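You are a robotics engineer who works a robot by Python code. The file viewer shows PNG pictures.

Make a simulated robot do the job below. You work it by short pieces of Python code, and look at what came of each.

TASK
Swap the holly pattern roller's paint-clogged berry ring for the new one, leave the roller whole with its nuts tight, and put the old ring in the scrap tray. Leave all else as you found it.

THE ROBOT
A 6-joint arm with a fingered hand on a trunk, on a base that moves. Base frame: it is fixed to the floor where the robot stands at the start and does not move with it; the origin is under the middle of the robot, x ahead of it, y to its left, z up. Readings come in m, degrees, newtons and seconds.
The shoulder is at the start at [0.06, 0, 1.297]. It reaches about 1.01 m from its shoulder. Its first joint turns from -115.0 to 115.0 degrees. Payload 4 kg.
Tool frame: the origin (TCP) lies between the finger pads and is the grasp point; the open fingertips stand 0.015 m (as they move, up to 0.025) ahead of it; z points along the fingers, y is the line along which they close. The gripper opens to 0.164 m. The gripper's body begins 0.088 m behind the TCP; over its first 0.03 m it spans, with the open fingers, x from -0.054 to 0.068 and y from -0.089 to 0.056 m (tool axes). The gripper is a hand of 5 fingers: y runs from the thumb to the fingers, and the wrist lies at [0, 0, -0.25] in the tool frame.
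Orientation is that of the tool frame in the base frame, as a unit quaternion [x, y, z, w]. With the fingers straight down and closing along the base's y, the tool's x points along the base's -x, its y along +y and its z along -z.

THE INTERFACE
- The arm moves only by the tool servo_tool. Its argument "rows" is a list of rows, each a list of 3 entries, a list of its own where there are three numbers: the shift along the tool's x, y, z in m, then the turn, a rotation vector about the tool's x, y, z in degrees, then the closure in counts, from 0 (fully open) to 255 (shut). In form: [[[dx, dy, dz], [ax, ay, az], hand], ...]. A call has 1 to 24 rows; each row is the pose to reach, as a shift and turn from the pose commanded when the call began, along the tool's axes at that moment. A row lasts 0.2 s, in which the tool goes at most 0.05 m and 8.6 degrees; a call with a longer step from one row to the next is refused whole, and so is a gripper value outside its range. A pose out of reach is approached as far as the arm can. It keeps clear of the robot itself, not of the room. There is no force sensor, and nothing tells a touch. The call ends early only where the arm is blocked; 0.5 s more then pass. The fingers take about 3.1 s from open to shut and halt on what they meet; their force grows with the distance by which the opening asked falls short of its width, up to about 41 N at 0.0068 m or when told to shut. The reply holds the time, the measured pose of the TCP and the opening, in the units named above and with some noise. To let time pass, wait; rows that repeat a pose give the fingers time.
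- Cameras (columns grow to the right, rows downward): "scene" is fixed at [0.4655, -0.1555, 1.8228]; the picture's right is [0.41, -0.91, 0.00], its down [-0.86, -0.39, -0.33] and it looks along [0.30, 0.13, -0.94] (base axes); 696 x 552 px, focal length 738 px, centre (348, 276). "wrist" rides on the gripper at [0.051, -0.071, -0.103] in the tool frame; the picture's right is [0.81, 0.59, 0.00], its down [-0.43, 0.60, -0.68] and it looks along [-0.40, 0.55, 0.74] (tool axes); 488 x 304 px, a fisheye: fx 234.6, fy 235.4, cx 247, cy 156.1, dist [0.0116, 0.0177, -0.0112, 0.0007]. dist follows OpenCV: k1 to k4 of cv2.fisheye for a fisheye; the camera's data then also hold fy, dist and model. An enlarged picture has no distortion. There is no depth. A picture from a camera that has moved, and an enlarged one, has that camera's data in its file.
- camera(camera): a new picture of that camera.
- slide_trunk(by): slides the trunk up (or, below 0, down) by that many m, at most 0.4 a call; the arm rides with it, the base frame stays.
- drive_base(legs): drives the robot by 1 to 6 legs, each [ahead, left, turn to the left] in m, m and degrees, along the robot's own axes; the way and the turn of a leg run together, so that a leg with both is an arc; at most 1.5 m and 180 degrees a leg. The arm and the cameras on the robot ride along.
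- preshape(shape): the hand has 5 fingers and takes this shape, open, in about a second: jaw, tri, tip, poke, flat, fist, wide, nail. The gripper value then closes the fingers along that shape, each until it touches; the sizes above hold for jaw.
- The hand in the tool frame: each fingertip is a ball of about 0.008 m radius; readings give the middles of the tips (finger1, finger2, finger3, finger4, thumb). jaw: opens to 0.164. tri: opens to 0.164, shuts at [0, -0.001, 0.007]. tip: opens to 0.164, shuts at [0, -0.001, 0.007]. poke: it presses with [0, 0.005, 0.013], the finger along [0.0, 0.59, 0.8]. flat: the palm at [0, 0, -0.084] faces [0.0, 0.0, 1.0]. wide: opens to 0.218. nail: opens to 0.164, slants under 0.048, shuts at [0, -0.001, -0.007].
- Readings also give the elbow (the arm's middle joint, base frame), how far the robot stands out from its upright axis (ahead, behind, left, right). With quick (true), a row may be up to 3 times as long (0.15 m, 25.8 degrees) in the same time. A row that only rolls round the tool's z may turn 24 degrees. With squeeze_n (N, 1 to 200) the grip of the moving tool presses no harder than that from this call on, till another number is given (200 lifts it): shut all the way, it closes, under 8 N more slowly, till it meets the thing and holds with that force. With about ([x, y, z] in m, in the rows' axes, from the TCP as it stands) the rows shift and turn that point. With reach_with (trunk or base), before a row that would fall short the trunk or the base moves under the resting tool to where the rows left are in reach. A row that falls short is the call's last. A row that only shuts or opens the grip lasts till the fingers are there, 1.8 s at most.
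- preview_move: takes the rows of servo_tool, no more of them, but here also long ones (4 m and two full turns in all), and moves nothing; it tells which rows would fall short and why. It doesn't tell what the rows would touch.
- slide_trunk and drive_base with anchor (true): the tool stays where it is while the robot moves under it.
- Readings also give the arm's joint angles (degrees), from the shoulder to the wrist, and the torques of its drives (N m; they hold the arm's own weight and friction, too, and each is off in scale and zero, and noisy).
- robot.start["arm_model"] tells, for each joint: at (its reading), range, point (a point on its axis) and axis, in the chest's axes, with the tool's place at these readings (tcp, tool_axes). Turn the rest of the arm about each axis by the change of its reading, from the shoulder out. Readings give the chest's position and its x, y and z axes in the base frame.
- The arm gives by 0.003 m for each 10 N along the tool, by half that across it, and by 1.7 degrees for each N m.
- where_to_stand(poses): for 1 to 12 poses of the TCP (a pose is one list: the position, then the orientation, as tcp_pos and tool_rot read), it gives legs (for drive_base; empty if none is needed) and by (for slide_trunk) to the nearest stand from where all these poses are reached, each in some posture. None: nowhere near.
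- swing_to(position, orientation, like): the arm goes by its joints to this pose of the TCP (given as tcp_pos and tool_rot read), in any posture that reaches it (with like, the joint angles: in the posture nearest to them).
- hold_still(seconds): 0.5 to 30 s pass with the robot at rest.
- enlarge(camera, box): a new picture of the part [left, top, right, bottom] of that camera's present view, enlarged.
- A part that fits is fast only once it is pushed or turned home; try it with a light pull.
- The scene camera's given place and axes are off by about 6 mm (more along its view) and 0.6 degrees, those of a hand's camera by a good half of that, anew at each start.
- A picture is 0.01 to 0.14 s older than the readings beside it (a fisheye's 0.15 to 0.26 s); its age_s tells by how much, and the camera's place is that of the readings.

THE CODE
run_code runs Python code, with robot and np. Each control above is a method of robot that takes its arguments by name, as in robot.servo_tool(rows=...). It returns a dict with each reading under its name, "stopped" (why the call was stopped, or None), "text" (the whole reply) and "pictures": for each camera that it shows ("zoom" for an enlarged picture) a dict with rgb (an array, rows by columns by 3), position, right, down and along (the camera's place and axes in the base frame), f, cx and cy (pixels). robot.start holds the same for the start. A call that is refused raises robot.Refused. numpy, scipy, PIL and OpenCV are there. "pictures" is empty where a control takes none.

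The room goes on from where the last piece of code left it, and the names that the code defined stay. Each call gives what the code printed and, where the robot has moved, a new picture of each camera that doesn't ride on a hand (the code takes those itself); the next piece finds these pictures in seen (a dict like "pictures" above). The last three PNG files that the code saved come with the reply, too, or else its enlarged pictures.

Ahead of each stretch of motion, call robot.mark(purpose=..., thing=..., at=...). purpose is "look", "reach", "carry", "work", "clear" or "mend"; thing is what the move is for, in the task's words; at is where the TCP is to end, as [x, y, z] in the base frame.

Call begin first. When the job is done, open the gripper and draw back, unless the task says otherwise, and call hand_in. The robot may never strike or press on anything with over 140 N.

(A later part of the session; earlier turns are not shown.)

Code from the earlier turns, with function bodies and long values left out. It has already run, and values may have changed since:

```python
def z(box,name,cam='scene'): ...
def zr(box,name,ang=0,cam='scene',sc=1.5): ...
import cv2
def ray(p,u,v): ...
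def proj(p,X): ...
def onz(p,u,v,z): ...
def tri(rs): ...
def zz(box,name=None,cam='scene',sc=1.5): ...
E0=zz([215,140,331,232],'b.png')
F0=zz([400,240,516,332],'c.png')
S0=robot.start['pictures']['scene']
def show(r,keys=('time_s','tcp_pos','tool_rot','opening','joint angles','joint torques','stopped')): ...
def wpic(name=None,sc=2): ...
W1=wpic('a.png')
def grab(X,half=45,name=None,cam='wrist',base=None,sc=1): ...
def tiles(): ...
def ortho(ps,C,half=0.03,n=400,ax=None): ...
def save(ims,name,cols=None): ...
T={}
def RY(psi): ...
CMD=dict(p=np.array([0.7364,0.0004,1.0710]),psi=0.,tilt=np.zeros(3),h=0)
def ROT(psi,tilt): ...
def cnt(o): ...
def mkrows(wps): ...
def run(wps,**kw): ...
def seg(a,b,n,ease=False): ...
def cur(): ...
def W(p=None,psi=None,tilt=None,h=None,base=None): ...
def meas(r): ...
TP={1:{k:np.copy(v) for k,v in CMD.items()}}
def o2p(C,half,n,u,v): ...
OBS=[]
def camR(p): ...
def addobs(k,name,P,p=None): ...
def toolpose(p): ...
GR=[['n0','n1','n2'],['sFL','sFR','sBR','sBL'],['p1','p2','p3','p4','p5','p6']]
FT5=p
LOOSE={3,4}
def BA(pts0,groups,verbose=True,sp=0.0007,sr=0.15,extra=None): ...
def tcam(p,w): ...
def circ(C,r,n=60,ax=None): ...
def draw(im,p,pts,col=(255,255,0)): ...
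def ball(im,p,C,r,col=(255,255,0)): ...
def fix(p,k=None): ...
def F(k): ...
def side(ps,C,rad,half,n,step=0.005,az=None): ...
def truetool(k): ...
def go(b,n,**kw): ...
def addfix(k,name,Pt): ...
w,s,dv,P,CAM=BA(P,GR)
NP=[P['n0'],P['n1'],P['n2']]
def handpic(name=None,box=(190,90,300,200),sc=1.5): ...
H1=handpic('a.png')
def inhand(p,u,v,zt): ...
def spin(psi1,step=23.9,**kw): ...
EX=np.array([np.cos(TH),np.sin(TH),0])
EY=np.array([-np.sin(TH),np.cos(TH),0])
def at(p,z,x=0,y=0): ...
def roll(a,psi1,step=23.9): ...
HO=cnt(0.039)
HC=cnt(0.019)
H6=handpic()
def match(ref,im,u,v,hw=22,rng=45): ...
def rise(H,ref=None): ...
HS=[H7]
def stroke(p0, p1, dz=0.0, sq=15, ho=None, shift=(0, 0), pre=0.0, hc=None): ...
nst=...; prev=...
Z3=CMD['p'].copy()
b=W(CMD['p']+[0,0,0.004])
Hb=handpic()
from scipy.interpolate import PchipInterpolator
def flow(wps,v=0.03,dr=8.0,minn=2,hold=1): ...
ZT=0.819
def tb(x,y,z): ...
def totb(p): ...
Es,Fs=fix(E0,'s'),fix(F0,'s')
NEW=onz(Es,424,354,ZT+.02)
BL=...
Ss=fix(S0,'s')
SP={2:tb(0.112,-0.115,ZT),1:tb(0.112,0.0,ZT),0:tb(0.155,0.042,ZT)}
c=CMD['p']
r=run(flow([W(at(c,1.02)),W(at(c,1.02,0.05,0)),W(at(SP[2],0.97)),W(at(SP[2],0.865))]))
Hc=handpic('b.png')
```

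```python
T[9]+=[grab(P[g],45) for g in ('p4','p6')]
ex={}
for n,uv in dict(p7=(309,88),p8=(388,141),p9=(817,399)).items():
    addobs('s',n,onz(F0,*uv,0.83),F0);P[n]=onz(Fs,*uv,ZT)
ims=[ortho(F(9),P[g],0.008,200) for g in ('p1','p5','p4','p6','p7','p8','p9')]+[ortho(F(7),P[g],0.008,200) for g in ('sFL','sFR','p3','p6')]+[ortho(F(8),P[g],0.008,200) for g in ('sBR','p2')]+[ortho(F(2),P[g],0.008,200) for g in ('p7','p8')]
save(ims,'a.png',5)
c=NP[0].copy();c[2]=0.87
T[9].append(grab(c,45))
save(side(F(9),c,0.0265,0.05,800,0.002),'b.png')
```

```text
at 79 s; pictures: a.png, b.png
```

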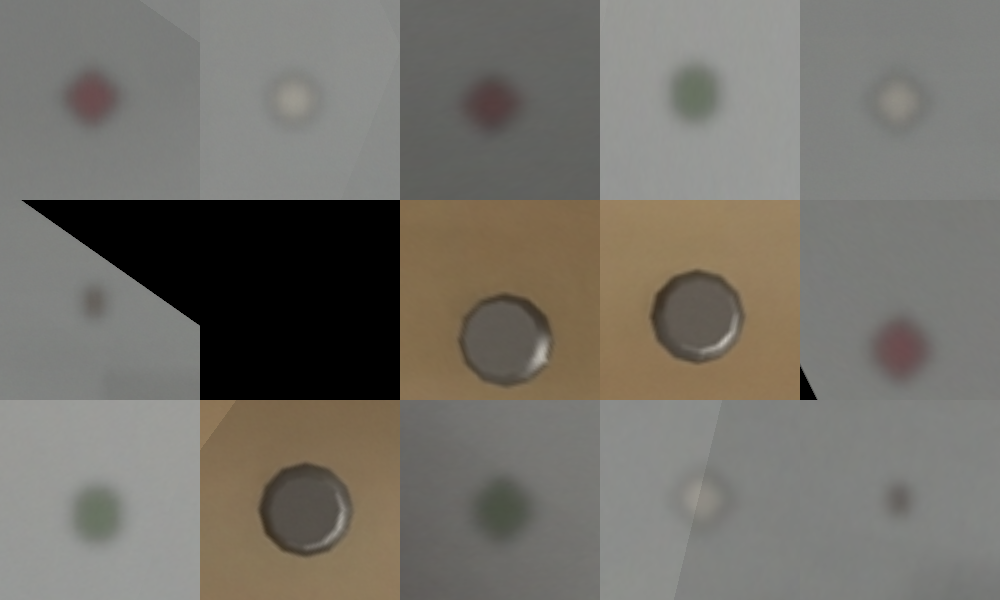

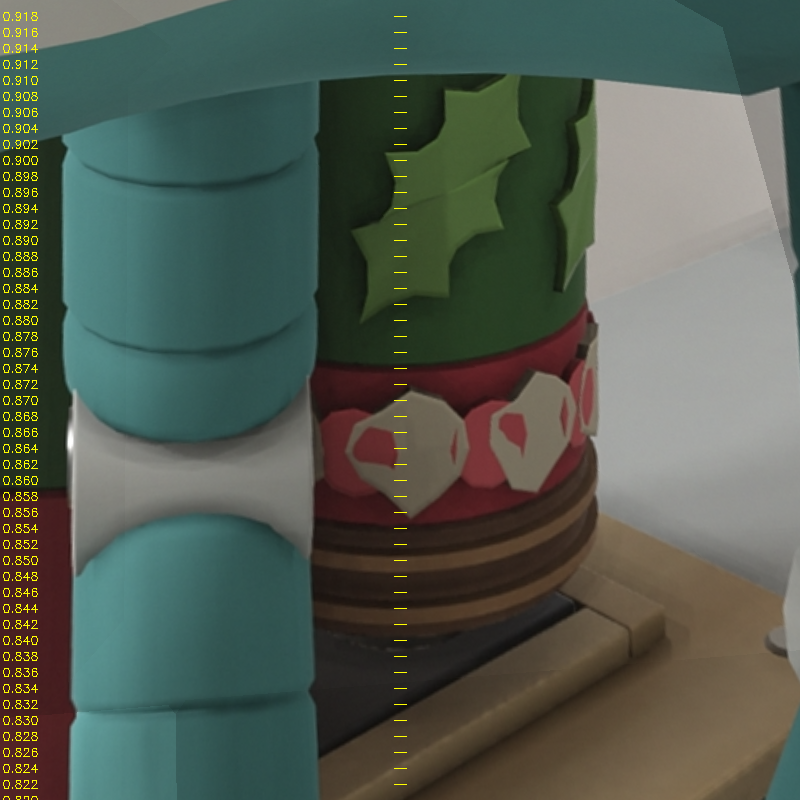

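```python
for k,row in {9:dict(p1=(92,98),p5=(94,100),p4=(92,104),p6=(94.5,93),p7=(97,102),p8=(94,102)),7:dict(sFL=(106,140),sFR=(98,116),p3=(100,150),p6=(97,114)),8:dict(sBR=(106,109.5),p2=(102,110)),2:dict(p7=(101,100),p8=(99,100))}.items():
    for g,uv in row.items(): addfix(k,g,o2p(P[g],.008,200,*uv))
OBS=[o for o in OBS if o[1]!='p9'];LOOSE|={7}
GR[2]+=['p7','p8']
w,s,dv,P,CAM=BA(P,GR)
NP=[P['n0'],P['n1'],P['n2']];ZT=P['p1'][2]
def toolortho(H,z,half=0.02,n=400):
    return ortho(tcam(H,w),np.array([0,0,z]),half,n,ax=(np.array([1.,0,0]),np.array([0,1.,0])))
for H,uv in ((H1,(328,401)),(H6,(338.5,412)),(Hc,(335.5,402))):
    print([inhand(H,*uv,z)*1000 for z in (0,0.002,0.004)])
save([toolortho(H,0.002) for H in (H1,H6,Hc)]+[ortho(F(k),NP[2],0.02,400) for k in (2,5,6)],'a.png',3)
```

```text
cost 12.840417307402443 wrist [ 6.6853 -1.5261 -0.2499] [0.0756 0.1528 0.0385] +- [0.6843 0.6074 2.8154] [0.089  0.0845 0.2577]
scene [ 6.6259 -6.0865 -1.3291] [ 0.2498 -0.0256  0.2679]
1 [-0.9776 -0.0365  0.7851] [ 0.0513  0.0068 -0.0045]
2 [ 0.2397  0.2665 -0.2912] [-0.0088  0.1249  0.0092]
3 [-1.2477  0.1996  0.4858] [-0.0497 -0.0636  2.3339]
4 [ 0.5987  0.3968 -0.0901] [ 0.1965 -0.1656  2.305 ]
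5 [-0.4319  0.2185 -0.5767] [-0.0949  0.0499 -0.0393]
6 [ 0.1703 -0.3582  0.0051] [0.0494 0.0586 0.0352]
7 [ 0.8786 -0.5346  0.5279] [-0.0263 -0.0324 -0.5344]
8 [ 0.4966  0.1872 -0.2357] [-0.0046 -0.0267 -0.0095]
9 [-0.0829 -0.3024  0.0573] [-0.0748  0.0367 -0.0068]
n0 [0.7539 0.0814 0.9842] [0.6455 0.6271 2.9778]
n1 [0.7368 0.0319 0.9842] [0.4891 0.4162 2.9861]
n2 [ 0.7171 -0.0251  0.9842] [0.3859 0.3423 2.985 ]
p1 [ 0.7691 -0.1357  0.8184] [0.6491 0.6245 3.1532]
p2 [0.8623 0.1201 0.8184] [0.9649 0.8968 3.1615]
p3 [0.8011 0.1808 0.8184] [1.0968 0.9407 3.1621]
p4 [0.927  0.1107 0.8184] [1.1244 1.1112 3.1572]
p5 [ 0.8266 -0.146   0.8184] [0.7317 0.7663 3.1579]
p6 [ 0.6619 -0.0983  0.8184] [0.6434 0.6005 3.1575]
p7 [ 0.8792 -0.1113  0.8184] [0.7679 0.8576 3.1611]
p8 [ 0.876  -0.1263  0.8184] [0.789  0.8722 3.1619]
sBL [0.8025 0.1057 0.8247] [0.8208 0.8143 3.2511]
sBR [ 0.7402 -0.0747  0.8246] [0.4677 0.4391 3.2488]
sFL [0.7301 0.1308 0.8247] [0.8691 0.7922 3.2481]
sFR [ 0.6676 -0.0498  0.8247] [0.5238 0.5149 3.244 ]
[array([ 1.4885, -3.0889,  0.    ]), array([ 0.4   , -1.7439,  2.    ]), array([-0.6886, -0.3989,  4.    ])]
[array([ 1.4571, -1.4583,  0.    ]), array([ 0.3679, -0.0817,  2.    ]), array([-0.7212,  1.2949,  4.    ])]
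[array([ 1.9689, -2.5891,  0.    ]), array([ 0.8896, -1.2344,  2.    ]), array([-0.1896,  0.1203,  4.    ])]
at 79 s; pictures: a.png
```

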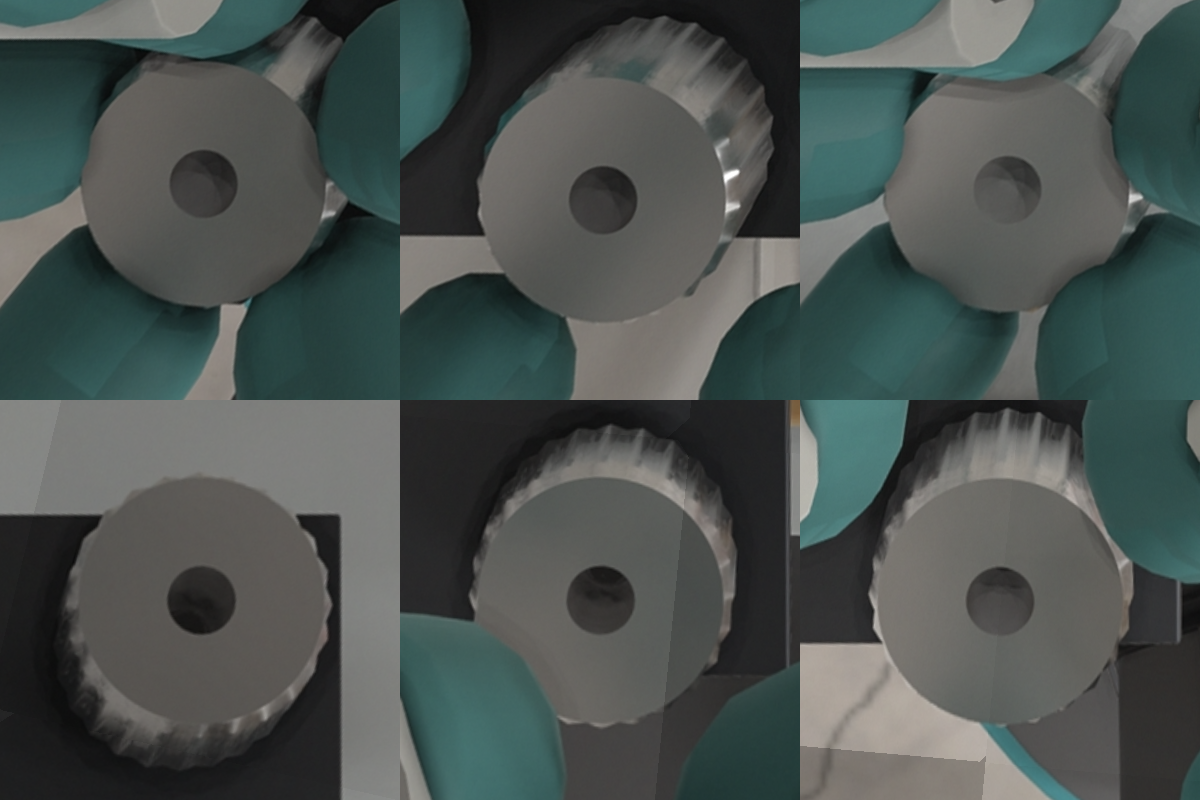

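```python
r=run(flow([W(at(CMD['p'],0.8385))],v=0.008));meas(r)
Hd=handpic()
robot.mark(purpose='clear',thing='nut by the handle',at=[float(x) for x in CMD['p']])
r=run([W(h=HO)]);meas(r)
He=handpic()
PUT={2:dict(p=CMD['p'].copy(),psi=CMD['psi'],H=He)}
save([Hd['rgb'],He['rgb']],'a.png')
```

```text
t 80.5 cmd [ 0.8224 -0.0641  0.8385] -72.0 dp mm [-2.6 -2.3  1.4] drot [-0.04  0.25  0.14] open 0.0235 j7 -168.6 tq [-0.44, -25.42, -0.26, -5.21, -0.18, -0.11, 0.05]
t 82.1 cmd [ 0.8224 -0.0641  0.8385] -72.0 dp mm [-2.6 -2.2  1.5] drot [-0.04  0.25  0.14] open 0.0393 j7 -168.6 tq [-0.37, -25.07, 0.0, -5.22, -0.14, -0.08, 0.06]
at 82 s; pictures: scene, a.png
```

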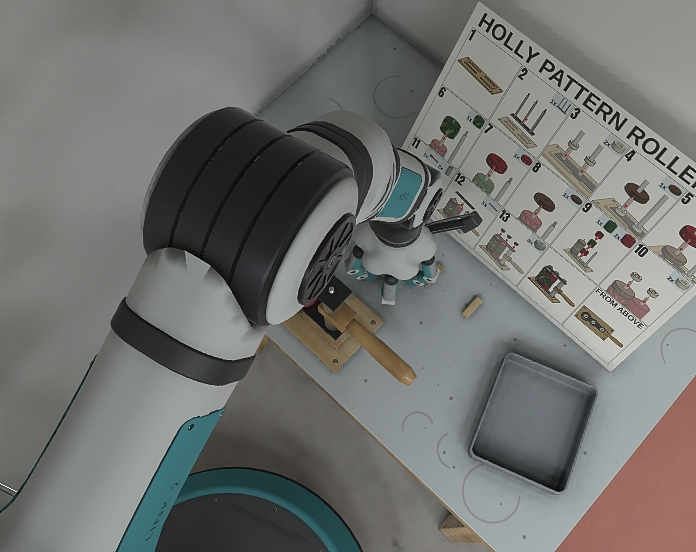

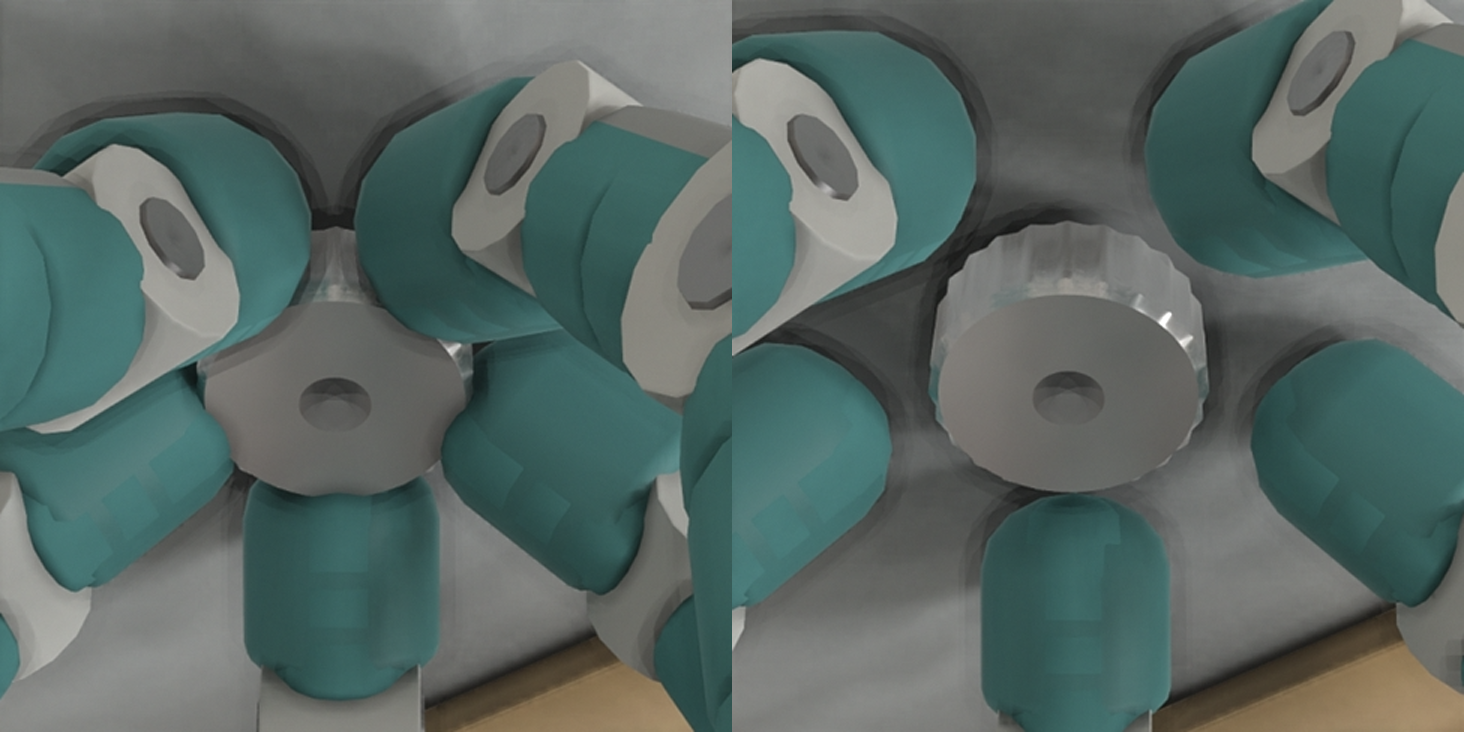

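```python
def fingerpt(p,u,v,az,off):
    q=tcam(p,w);o,d=ray(q,u,v);e=np.array([np.cos(np.radians(az)),np.sin(np.radians(az)),0]);n=np.array([-e[1],e[0],0])
    if o@n<0:n=-n
    t=(off-o@n)/(d@n);X=o+t*d;return np.round([X@e,X[2]],4)
print('thumb distal',fingerpt(FT5,652,267,-90,0.0085),'middle',fingerpt(FT5,876,341,-90,0.0095),'f1 distal',fingerpt(FT5,266,338,-18,0.0085))
for nm,pp,a,b in (('open',W1,(702/2,66/2),(725/2,178/2)),):
    print(nm,fingerpt(pp,*a,-90,0.0085),fingerpt(pp,*b,-90,0.0095))
print('o.116',fingerpt(W1,653/2,107/2,-90,0.0085),fingerpt(W1,721/2,180/2,-90,0.0095))
print('o.083',fingerpt(W1,626/2,132/2,-90,0.0085),fingerpt(W1,703/2,188/2,-90,0.0095))
print('o.042',fingerpt(W1,562/2,192/2,-90,0.0085),fingerpt(W1,632/2,226/2,-90,0.0095))
print('base ball',fingerpt(W1,690/2,560/2,-90,0.0))
```

```text
thumb distal [-0.0366  0.0957] middle [-0.1886  0.26  ] f1 distal [-0.0442  0.0848]
open [ 0.1533 -0.2952] [ 0.2473 -0.3483]
o.116 [ 0.2711 -0.5449] [ 0.2584 -0.364 ]
o.083 [ 0.8788 -1.8178] [ 0.3289 -0.4653]
o.042 [-0.0731  0.1764] [-0.3774  0.5336]
base ball [-0.1856 -0.034 ]
at 82 s; pictures: none, as the robot has not moved
```

```python
print('f1 distal',fingerpt(FT5,652,267,-18,0.0085),'middle',fingerpt(FT5,876,341,-18,0.0095),'thumb distal',fingerpt(FT5,266,338,-90,0.0085))
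for nm,a,b in (('open',(702,66),(725,178)),('.116',(653,107),(721,180)),('.083',(626,132),(703,188)),('.042',(562,192),(632,226)),('.024',(537,217),(602,250))):
    print(nm,fingerpt(W1,a[0]/2,a[1]/2,-18,0.0085),fingerpt(W1,b[0]/2,b[1]/2,-18,0.0095))
print('base ball',fingerpt(W1,690/2,560/2,-18,0.0))
```

```text
f1 distal [ 0.0385 -0.0074] middle [ 0.0547 -0.0385] thumb distal [ 0.035  -0.0129]
open [ 0.0874 -0.0143] [ 0.0754 -0.0469]
.116 [ 0.0742 -0.011 ] [ 0.0748 -0.0466]
.083 [ 0.0662 -0.0097] [ 0.0719 -0.045 ]
.042 [ 0.0455 -0.0065] [ 0.0586 -0.039 ]
.024 [ 0.0364 -0.0056] [ 0.0516 -0.0379]
base ball [ 0.047  -0.0877]
at 82 s; pictures: none, as the robot has not moved
```

```python
OFF=np.array([0.0014,0.0016,0])
tg=NP[1]+OFF;c=CMD['p']
robot.mark(purpose='reach',thing='middle nut',at=[float(tg[0]),float(tg[1]),0.987])
wp=flow([W(at(c,0.87),psi=-68),W(at(c,0.95),psi=-20),W(at(c,1.025,-0.02,0.01),psi=60),W(at(tg,1.03),psi=200,h=cnt(0.037)),W(at(tg,1.002),psi=250,h=cnt(0.037))],v=0.035,dr=20)
print(len(wp))
r=run(wp,quick=True);meas(r)
def nutpos(H,z,guess=None,show=None,rad=0.0034):
    # centre of the dark hole on the plane z (base frame)
    q=fix(H);g=at(guess,z);half=0.012;n=240
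    im=ortho(q,g,half,n);gr=cv2.GaussianBlur(cv2.cvtColor(im,cv2.COLOR_RGB2GRAY).astype(np.float32),(0,0),1)
    rr=rad*n/2/half;k=int(rr+9);yy,xx=np.mgrid[-k:k+1,-k:k+1];d=np.hypot(xx,yy)
    ker=np.where((d>rr+1)&(d<rr+7),1.,0);ker/=ker.sum();k2=np.where((d<rr-1)&(d>rr-7),1.,0);ker-=k2/k2.sum()
    m=cv2.filter2D(gr,-1,ker.astype(np.float32));m[:45]=m[-45:]=0;m[:,:45]=m[:,-45:]=0
    j,i=np.unravel_index(m.argmax(),m.shape)
    cv2.circle(im,(int(i),int(j)),int(rr),(255,255,0),1)
    if show is not None: show.append(im)
    return o2p(g,half,n,i+.5,j+.5)
H=handpic();sh=[];X=nutpos(H,NP[1][2],NP[1],sh);t,Rt=toolpose(H)
print('nut',X,'nut-tool mm',(X-t)*1000,'tool-cmd',(t-CMD['p'])*1000)
save([H['rgb'],sh[0]],'a.png')
```

```text
19
t 86.2 cmd [0.7382 0.0335 1.002 ] 250.0 dp mm [ 0.2 -0.3  1.2] drot [-0.23 -0.12  0.3 ] open 0.0378 j7 164.2 tq [-0.29, -19.37, -0.31, -5.47, -0.21, -0.11, 0.01]
nut [0.7373 0.0326 0.9842] nut-tool mm [ -0.0885   0.4533 -18.0783] tool-cmd [-0.7967 -1.3322  0.2818]
at 86 s; pictures: scene, a.png
```

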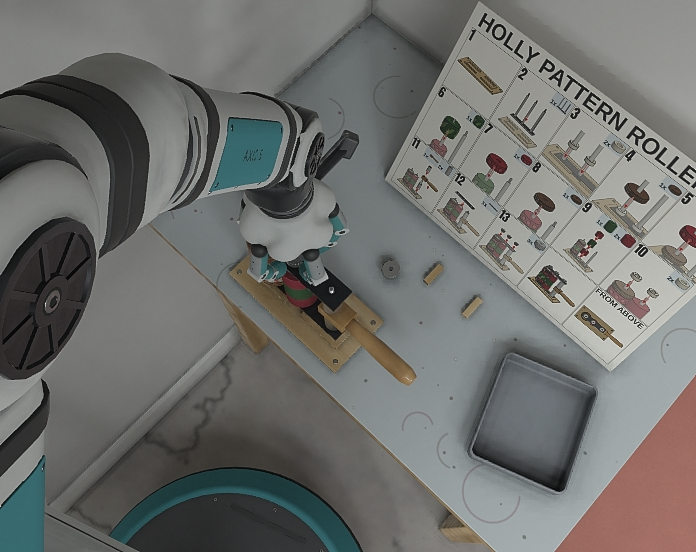

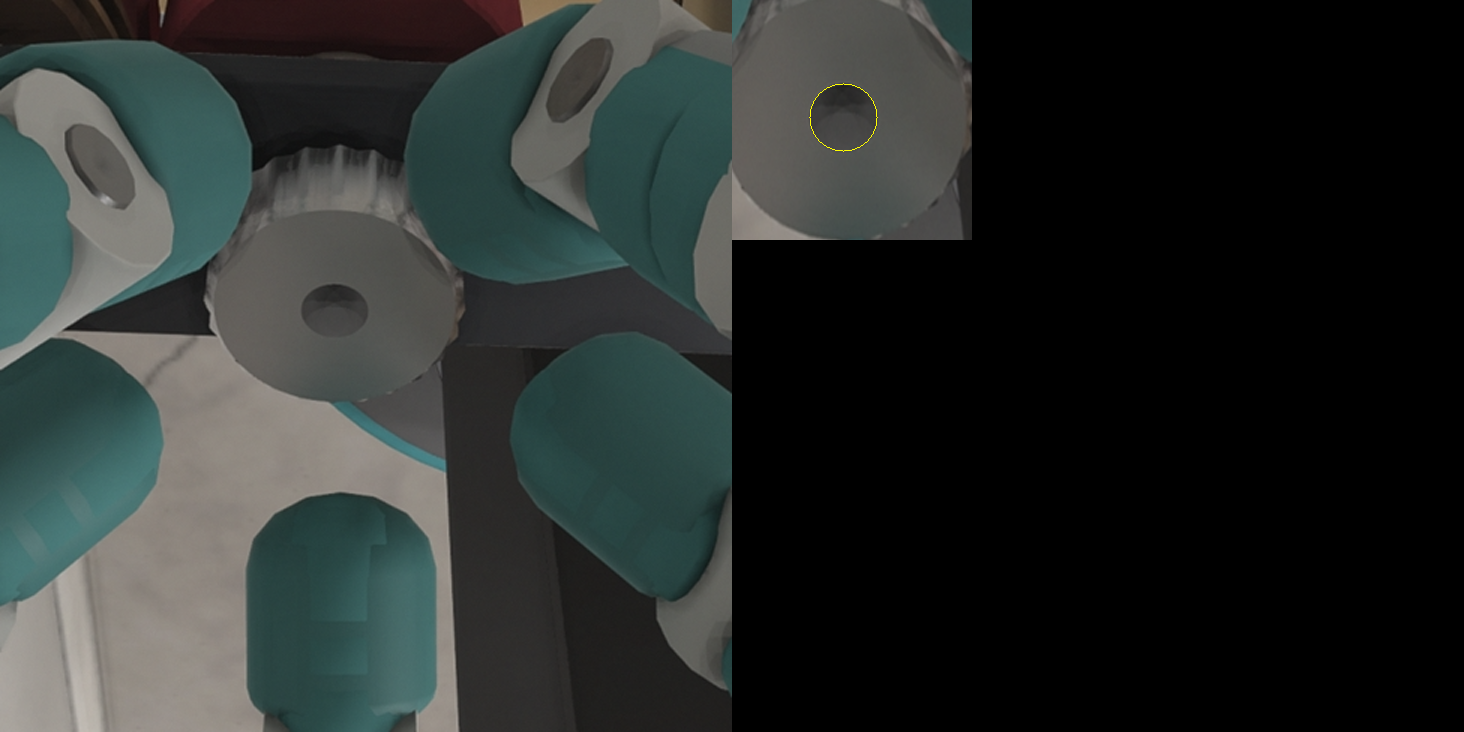

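```python
b=W(at(CMD['p'],0.9868)+[0,0.0003,0])
r=run(seg(cur(),b,3,True)+[W(h=HC,base=b)],squeeze_n=30);meas(r)
Hs=[handpic()]
robot.mark(purpose='work',thing='middle nut',at=[float(x) for x in CMD['p']])
r=run(seg(cur(),W(psi=244),2));meas(r);Hs.append(handpic())
r=run(seg(cur(),W(psi=228),2));meas(r);Hs.append(handpic())
wp=roll(cur(),-66);r=run(wp+[W(psi=-68)],squeeze_n=15);meas(r)
Hs.append(handpic())
save([h['rgb'] for h in Hs],'a.png',2)
```

```text
t 88.9 cmd [0.7382 0.0338 0.9868] 250.0 dp mm [-3.  -1.5 -0.2] drot [-0.29 -0.22  0.05] open 0.026 j7 163.8 tq [0.23, -23.93, -0.11, -7.14, -0.13, 0.08, 0.05]
t 89.8 cmd [0.7382 0.0338 0.9868] 244.0 dp mm [-2.7 -1.4  0. ] drot [-0.06 -0.1   0.27] open 0.0264 j7 157.8 tq [-0.54, -23.86, -0.29, -7.67, -0.19, -0.08, 0.08]
t 90.6 cmd [0.7382 0.0338 0.9868] 228.0 dp mm [-0.2 -1.5 -0.4] drot [-0.2  -0.16  0.16] open 0.0263 j7 142.4 tq [-0.84, -22.43, -0.31, -7.55, -0.09, -0.16, 0.02]
t 93.8 cmd [0.7382 0.0338 0.9868] -68.0 dp mm [-1.6  0.3  1.1] drot [-0.1   0.35 -0.08] open 0.0249 j7 -153.6 tq [-1.35, -20.88, -0.29, -7.18, -0.1, -0.48, 0.09]
at 94 s; pictures: scene, a.png
```

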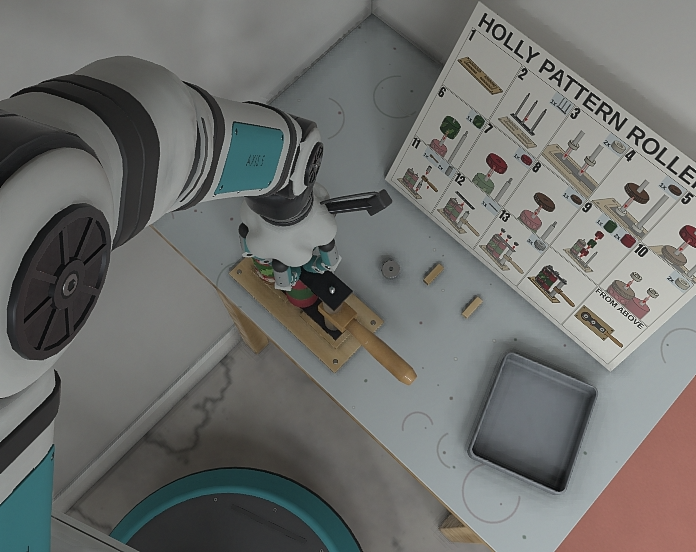

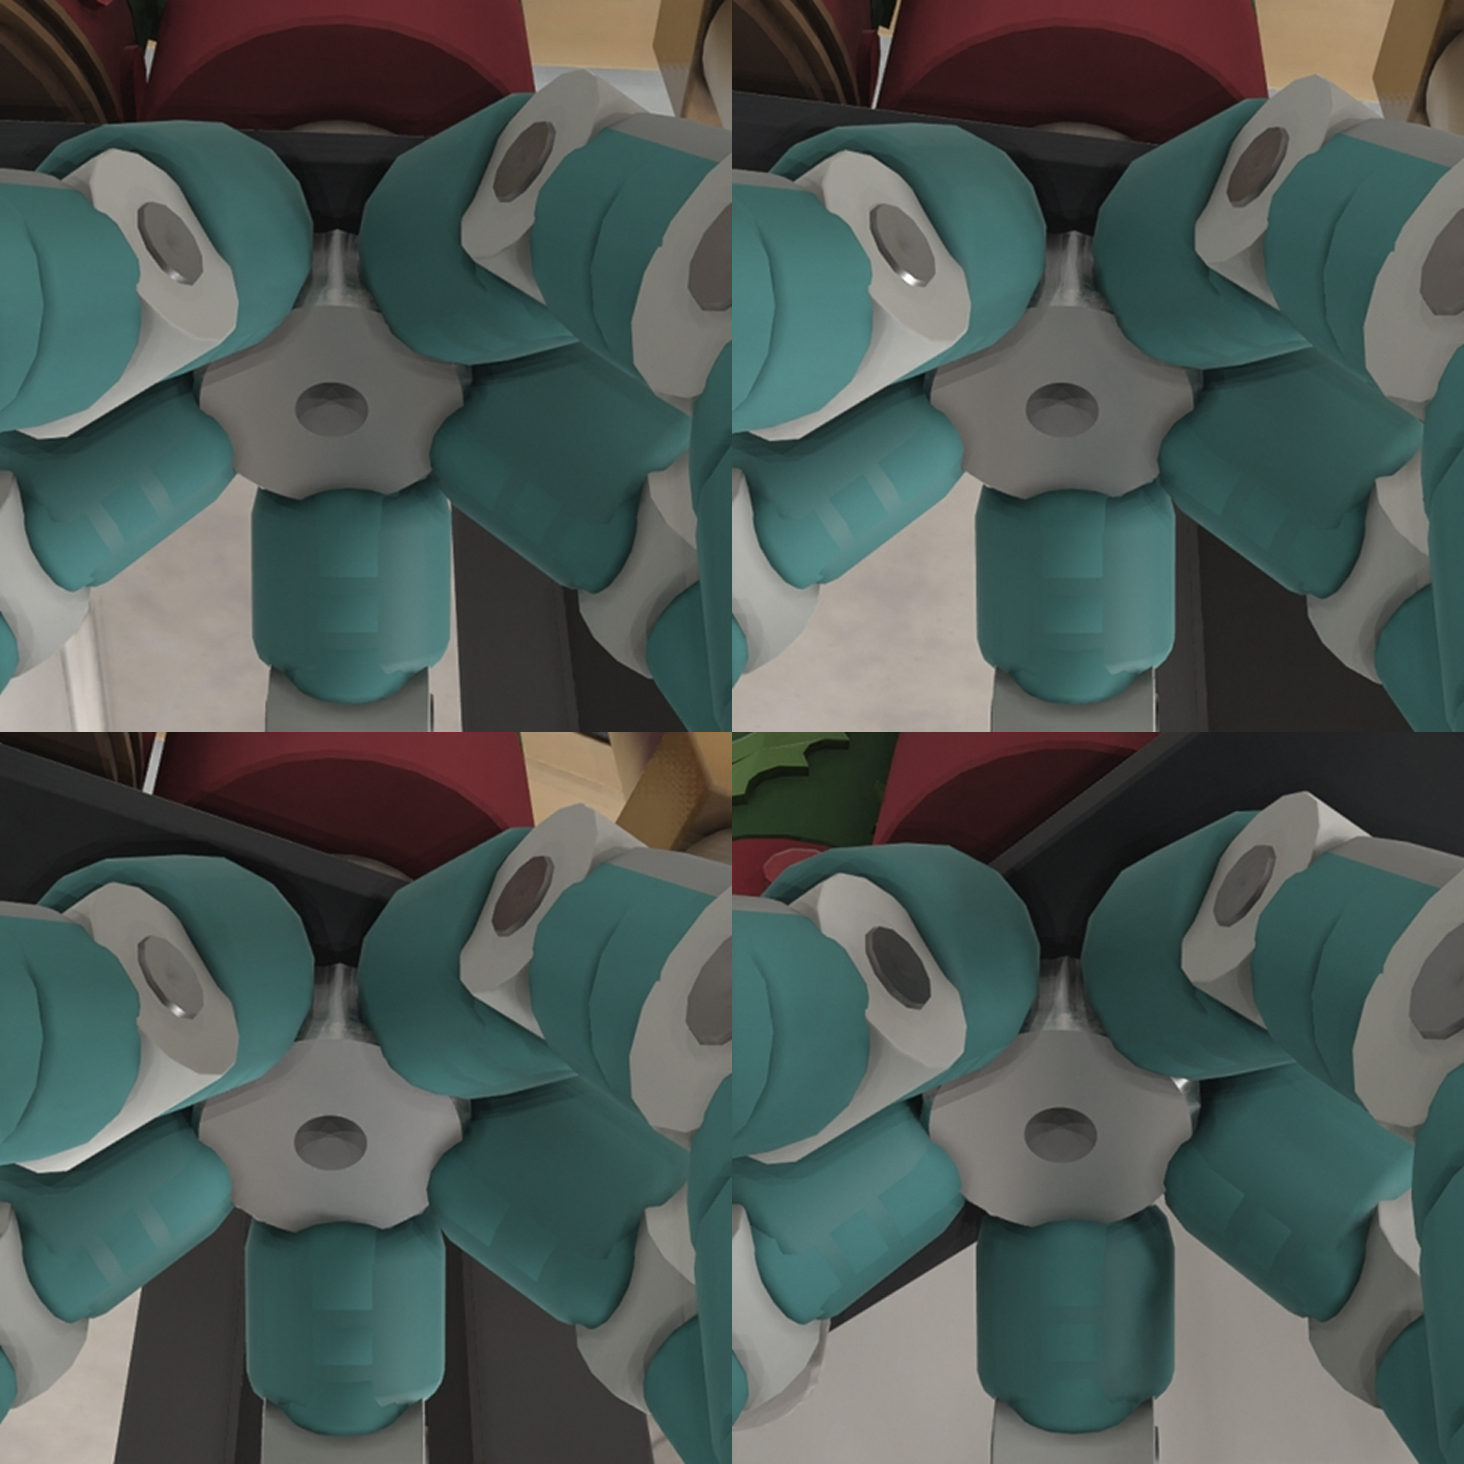

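```python
def stroke(p0,p1,dz=0.0,sq=15,ho=None,shift=(0,0),up=0.0,hc=None,dz2=0.0):
    ho=ho or HO;sg=np.sign(p1-p0);c=cur();wp=[]
    base=c[0].copy();U=np.array([0,0,up])
    wp+=[W(psi=c[1]+sg*0.3,h=ho)];wp+=[W(base+U,psi=c[1]-sg*0.5,base=wp[-1])]
    wp+=roll(wp[-1],p0+sg*2)
    a=W(base+[shift[0],shift[1],dz],psi=p0,base=wp[-1])
    if up: wp+=[a]
    a=W(psi=p0+sg*0.2,h=hc or HC,base=a)
    wp+=[a,W(psi=p0+sg*0.6,base=a),W(psi=p0+sg*1.5,base=a)]
    r=run(wp,squeeze_n=sq)
    wp=roll(cur(),p1-sg*2)
    wp+=[W(CMD['p']+[0,0,dz2],psi=p1,base=wp[-1])]
    r=run(wp);meas(r);return r
Hs=[]
for i in range(4):
    r=stroke(250,-68,dz=0.0007,ho=cnt(0.037),up=0.005 if i<2 else 0.004,sq=15 if i<3 else 10);Hs.append(handpic())
Z2=CMD['p'].copy()
b=W(CMD['p']+[0,0,0.004])
r=run(seg(cur(),b,2)+[b],squeeze_n=8);meas(r);Hs.append(handpic())
save([h['rgb'] for h in Hs[1:]],'a.png',2)
```

```text
t 102.9 cmd [0.7382 0.0338 0.9875] -68.0 dp mm [0.1 0.9 1.7] drot [-0.    0.41  0.33] open 0.0264 j7 -153.2 tq [1.3, -17.86, -0.16, -5.11, -0.38, -0.18, 0.0]
t 111.2 cmd [0.7382 0.0338 0.9882] -68.0 dp mm [-0.3 -1.6 -1. ] drot [-0.06  0.09  0.17] open 0.0246 j7 -154.0 tq [0.29, -20.93, -0.13, -6.35, -0.34, -0.17, 0.07]
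t 119.4 cmd [0.7382 0.0338 0.9889] -68.0 dp mm [-1.8 -0.9  1.8] drot [0.1  0.06 0.02] open 0.0231 j7 -153.8 tq [0.41, -19.89, -0.25, -6.02, -0.31, -0.23, 0.11]
t 127.4 cmd [0.7382 0.0338 0.9896] -68.0 dp mm [-0.2  0.1  1.1] drot [-0.16  0.03 -0.24] open 0.0259 j7 -154.2 tq [-0.45, -19.65, -0.21, -6.1, -0.23, -0.1, 0.09]
t 128.4 cmd [0.7382 0.0338 0.9936] -68.0 dp mm [-0.4 -0.2 -0.1] drot [-0.16  0.03 -0.08] open 0.0241 j7 -154.2 tq [0.55, -19.83, -0.25, -5.24, -0.35, 0.0, 0.04]
at 128 s; pictures: scene, a.png
```

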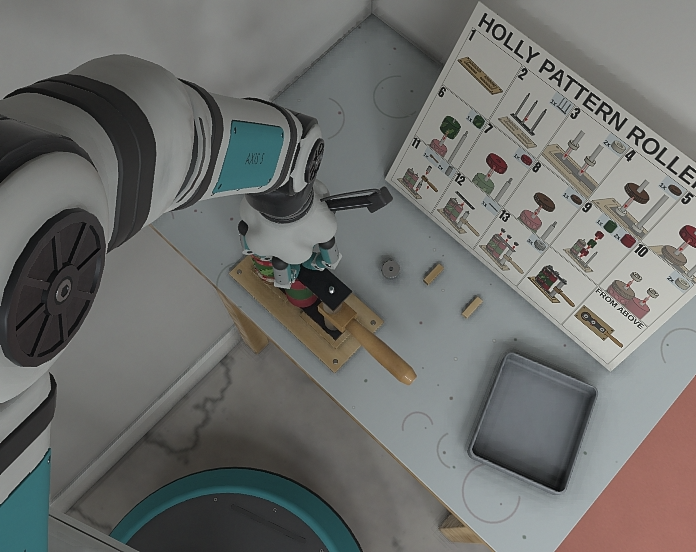

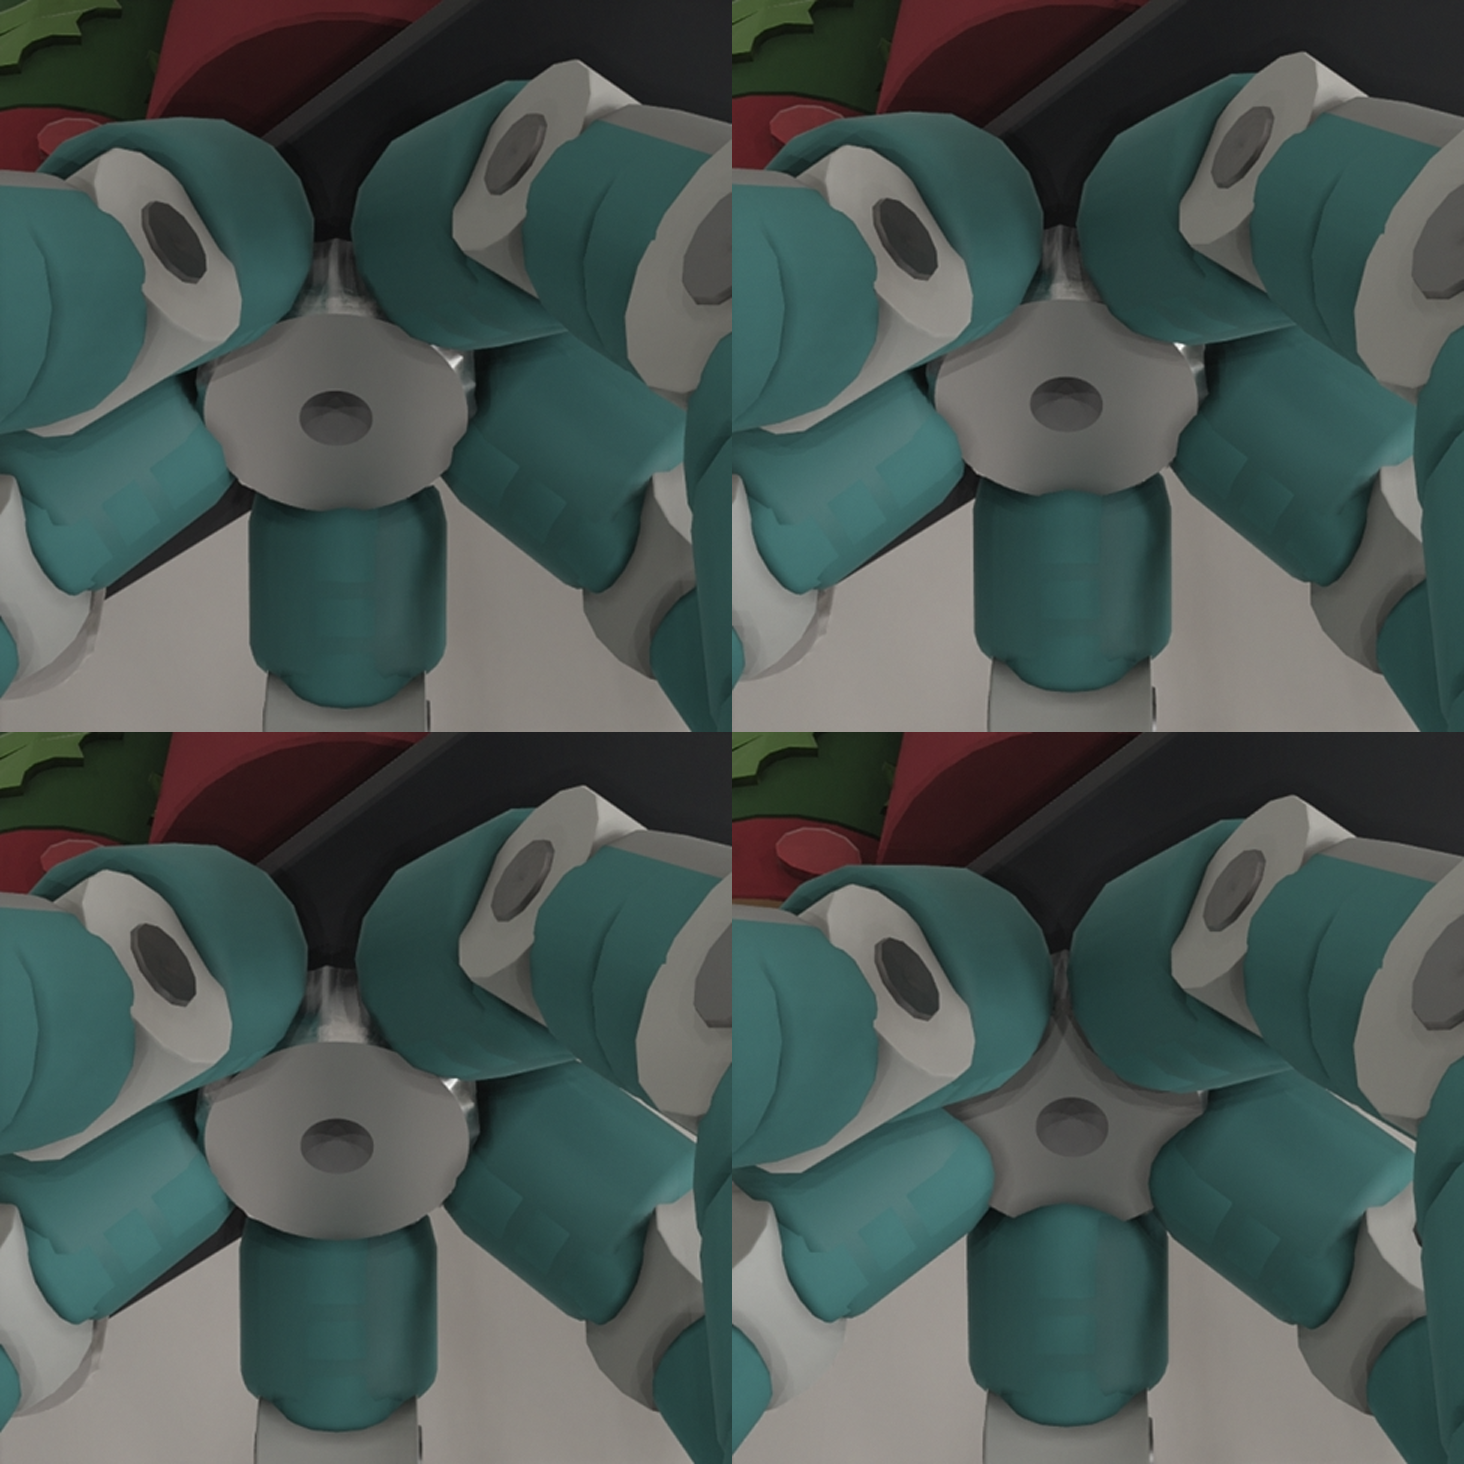

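```python
Hs=[]
r=stroke(250,-68,dz=-0.004,ho=cnt(0.037),up=0.0,sq=12,dz2=0.0008);Hs.append(handpic())
Z2=CMD['p'].copy()
b=W(CMD['p']+[0,0,0.003])
r=run(seg(cur(),b,2)+[b]);meas(r);Hs.append(handpic())
save([h['rgb'] for h in Hs],'a.png',2)
```

```text
t 136.0 cmd [0.7382 0.0338 0.9904] -68.0 dp mm [-1.3 -1.4 -0.3] drot [ 0.06  0.32 -0.08] open 0.0232 j7 -153.6 tq [1.23, -19.77, -0.1, -5.21, -0.37, -0.03, 0.1]
t 136.6 cmd [0.7382 0.0338 0.9934] -68.0 dp mm [ 0.2 -1.8  0.7] drot [0.06 0.32 0.17] open 0.0231 j7 -153.2 tq [-0.85, -20.06, -0.04, -6.13, -0.24, 0.0, 0.11]
at 137 s; pictures: scene, a.png
```

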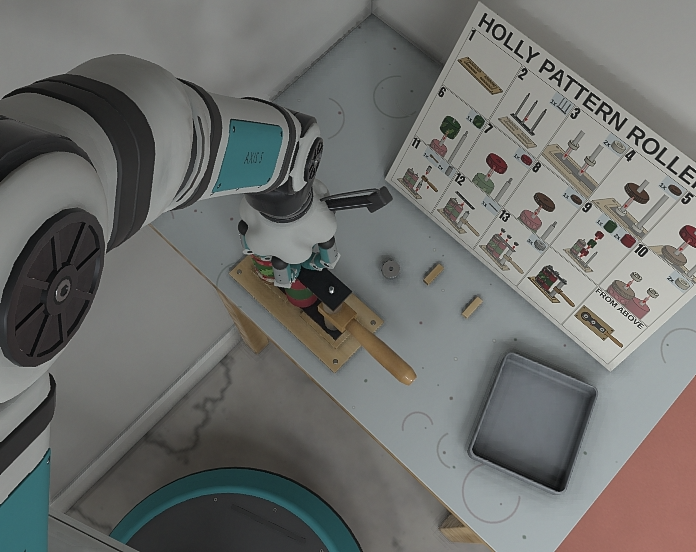

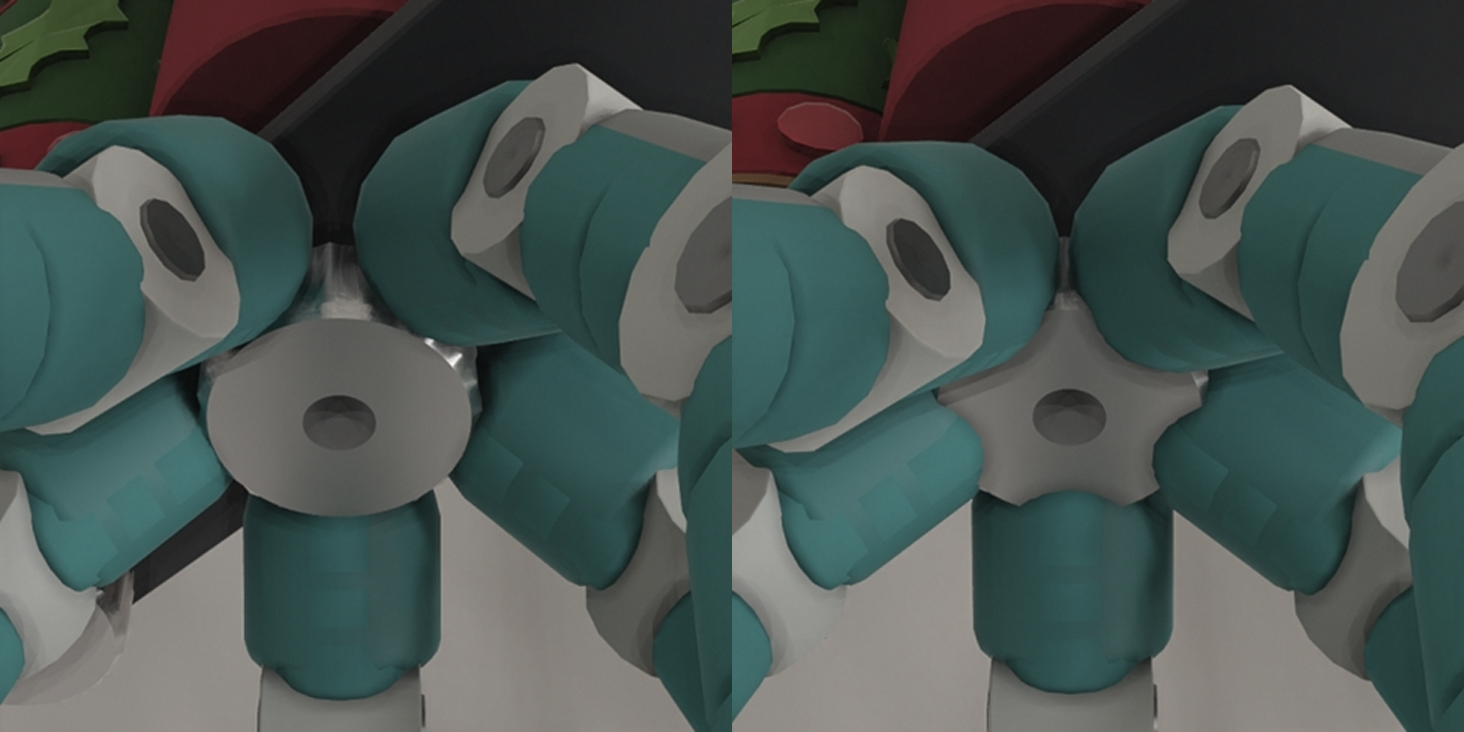

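```python
print(r['fingertips'])
b=W(CMD['p']+[0,0,0.003])
r=run(seg(cur(),b,2)+[b]);meas(r);Hs.append(handpic());print(r['fingertips'])
save([h['rgb'] for h in Hs[-2:]],'a.png',2)
```

```text
[[0.0154, -0.0041, 0.0042], [0.0089, 0.0112, 0.0034], [-0.009, 0.0123, 0.0041], [-0.0144, -0.0051, 0.004], [-0.0001, -0.0153, 0.0042]]
t 137.3 cmd [0.7382 0.0338 0.9964] -68.0 dp mm [-0.9 -0.2  0.4] drot [0.13 0.22 0.17] open 0.023 j7 -153.2 tq [-0.06, -18.78, -0.16, -6.03, -0.17, 0.02, 0.0]
[[0.0154, -0.0041, 0.0042], [0.0089, 0.0112, 0.0034], [-0.009, 0.0123, 0.0041], [-0.0144, -0.0051, 0.004], [-0.0001, -0.0153, 0.0042]]
at 137 s; pictures: scene, a.png
```

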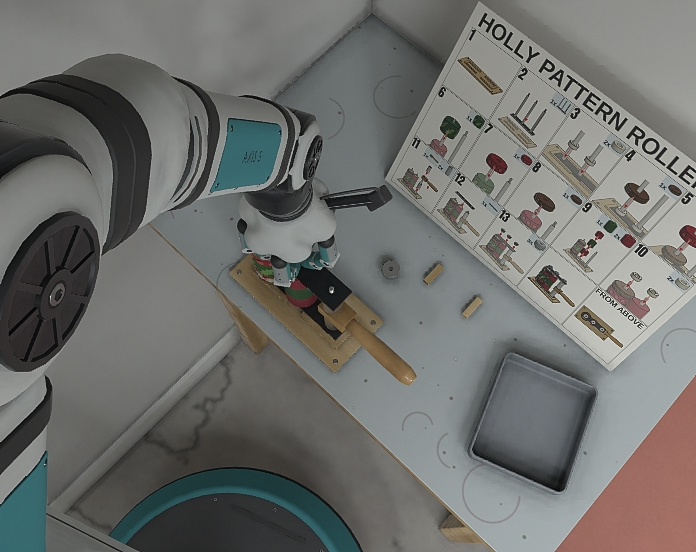

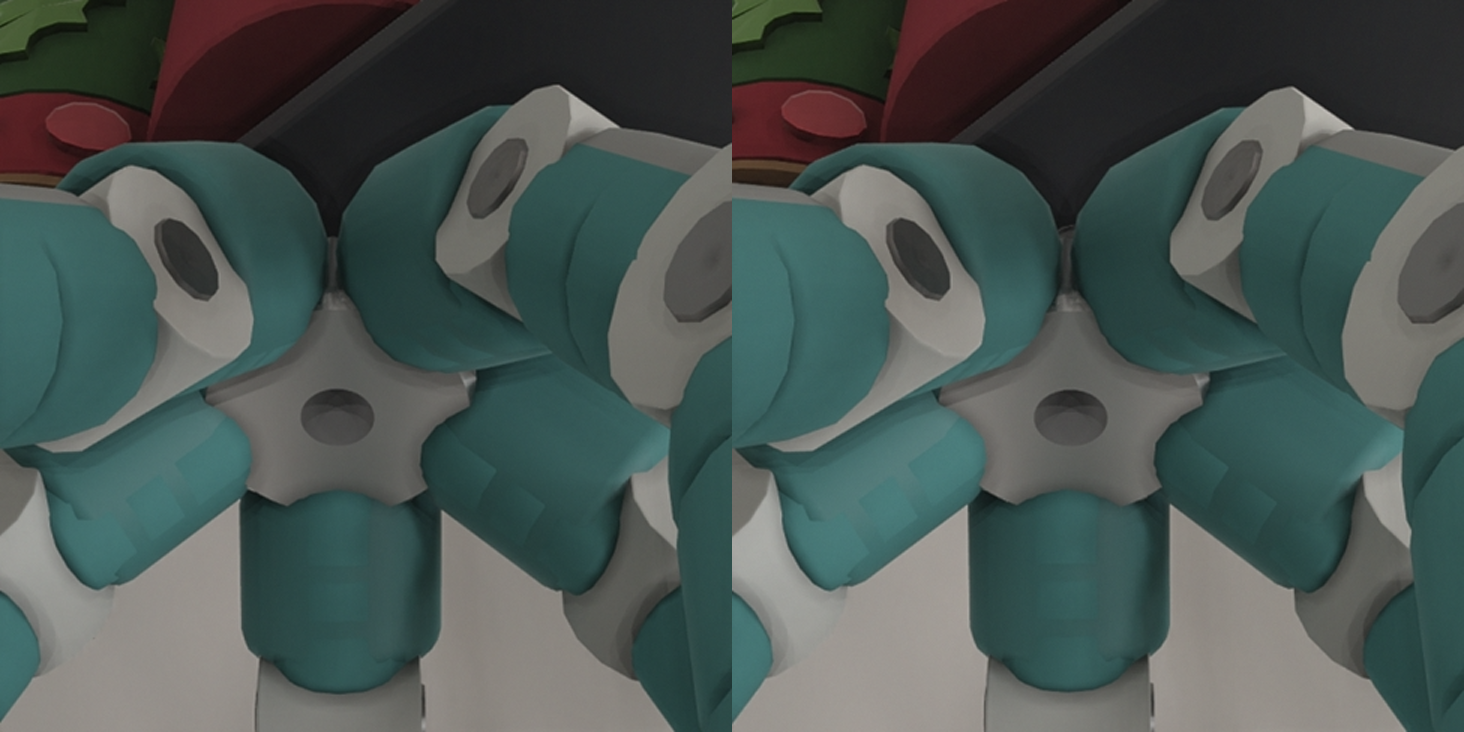

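```python
def putnut(j,zdown):
    robot.mark(purpose='carry',thing=['nut over the pattern rings','middle nut','nut by the handle'][j],at=[float(SP[j][0]),float(SP[j][1]),zdown])
    c=CMD['p']
    wp=flow([W(at(c,1.02)),W(at(c,1.02,0.05,0)),W(at(SP[j],0.96)),W(at(SP[j],zdown+0.012))],hold=0)
    wp+=seg(wp[-1],W(at(SP[j],zdown)),3,True);wp+=[wp[-1]]
    r=run(wp);meas(r);Hd=handpic()
    robot.mark(purpose='clear',thing='nut',at=[float(x) for x in CMD['p']])
    r=run([W(h=HO)]);meas(r);He=handpic()
    PUT[j]=dict(p=CMD['p'].copy(),psi=CMD['psi'],H=He)
    return Hd,He
Hd,He=putnut(1,0.8365)
save([Hd['rgb'],He['rgb']],'a.png');wpic('b.png');
```

```text
t 140.4 cmd [0.8601 0.0445 0.8365] -68.0 dp mm [-1.9 -1.8  0.3] drot [0.06 0.32 0.17] open 0.0227 j7 -153.2 tq [-0.27, -27.03, -0.21, -5.8, -0.16, -0.13, 0.07]
t 142.0 cmd [0.8601 0.0445 0.8365] -68.0 dp mm [-1.9 -1.8  0.8] drot [0.13 0.22 0.17] open 0.0395 j7 -153.2 tq [-0.14, -25.95, -0.1, -5.77, -0.16, -0.05, 0.06]
at 142 s; pictures: scene, a.png, b.png
```

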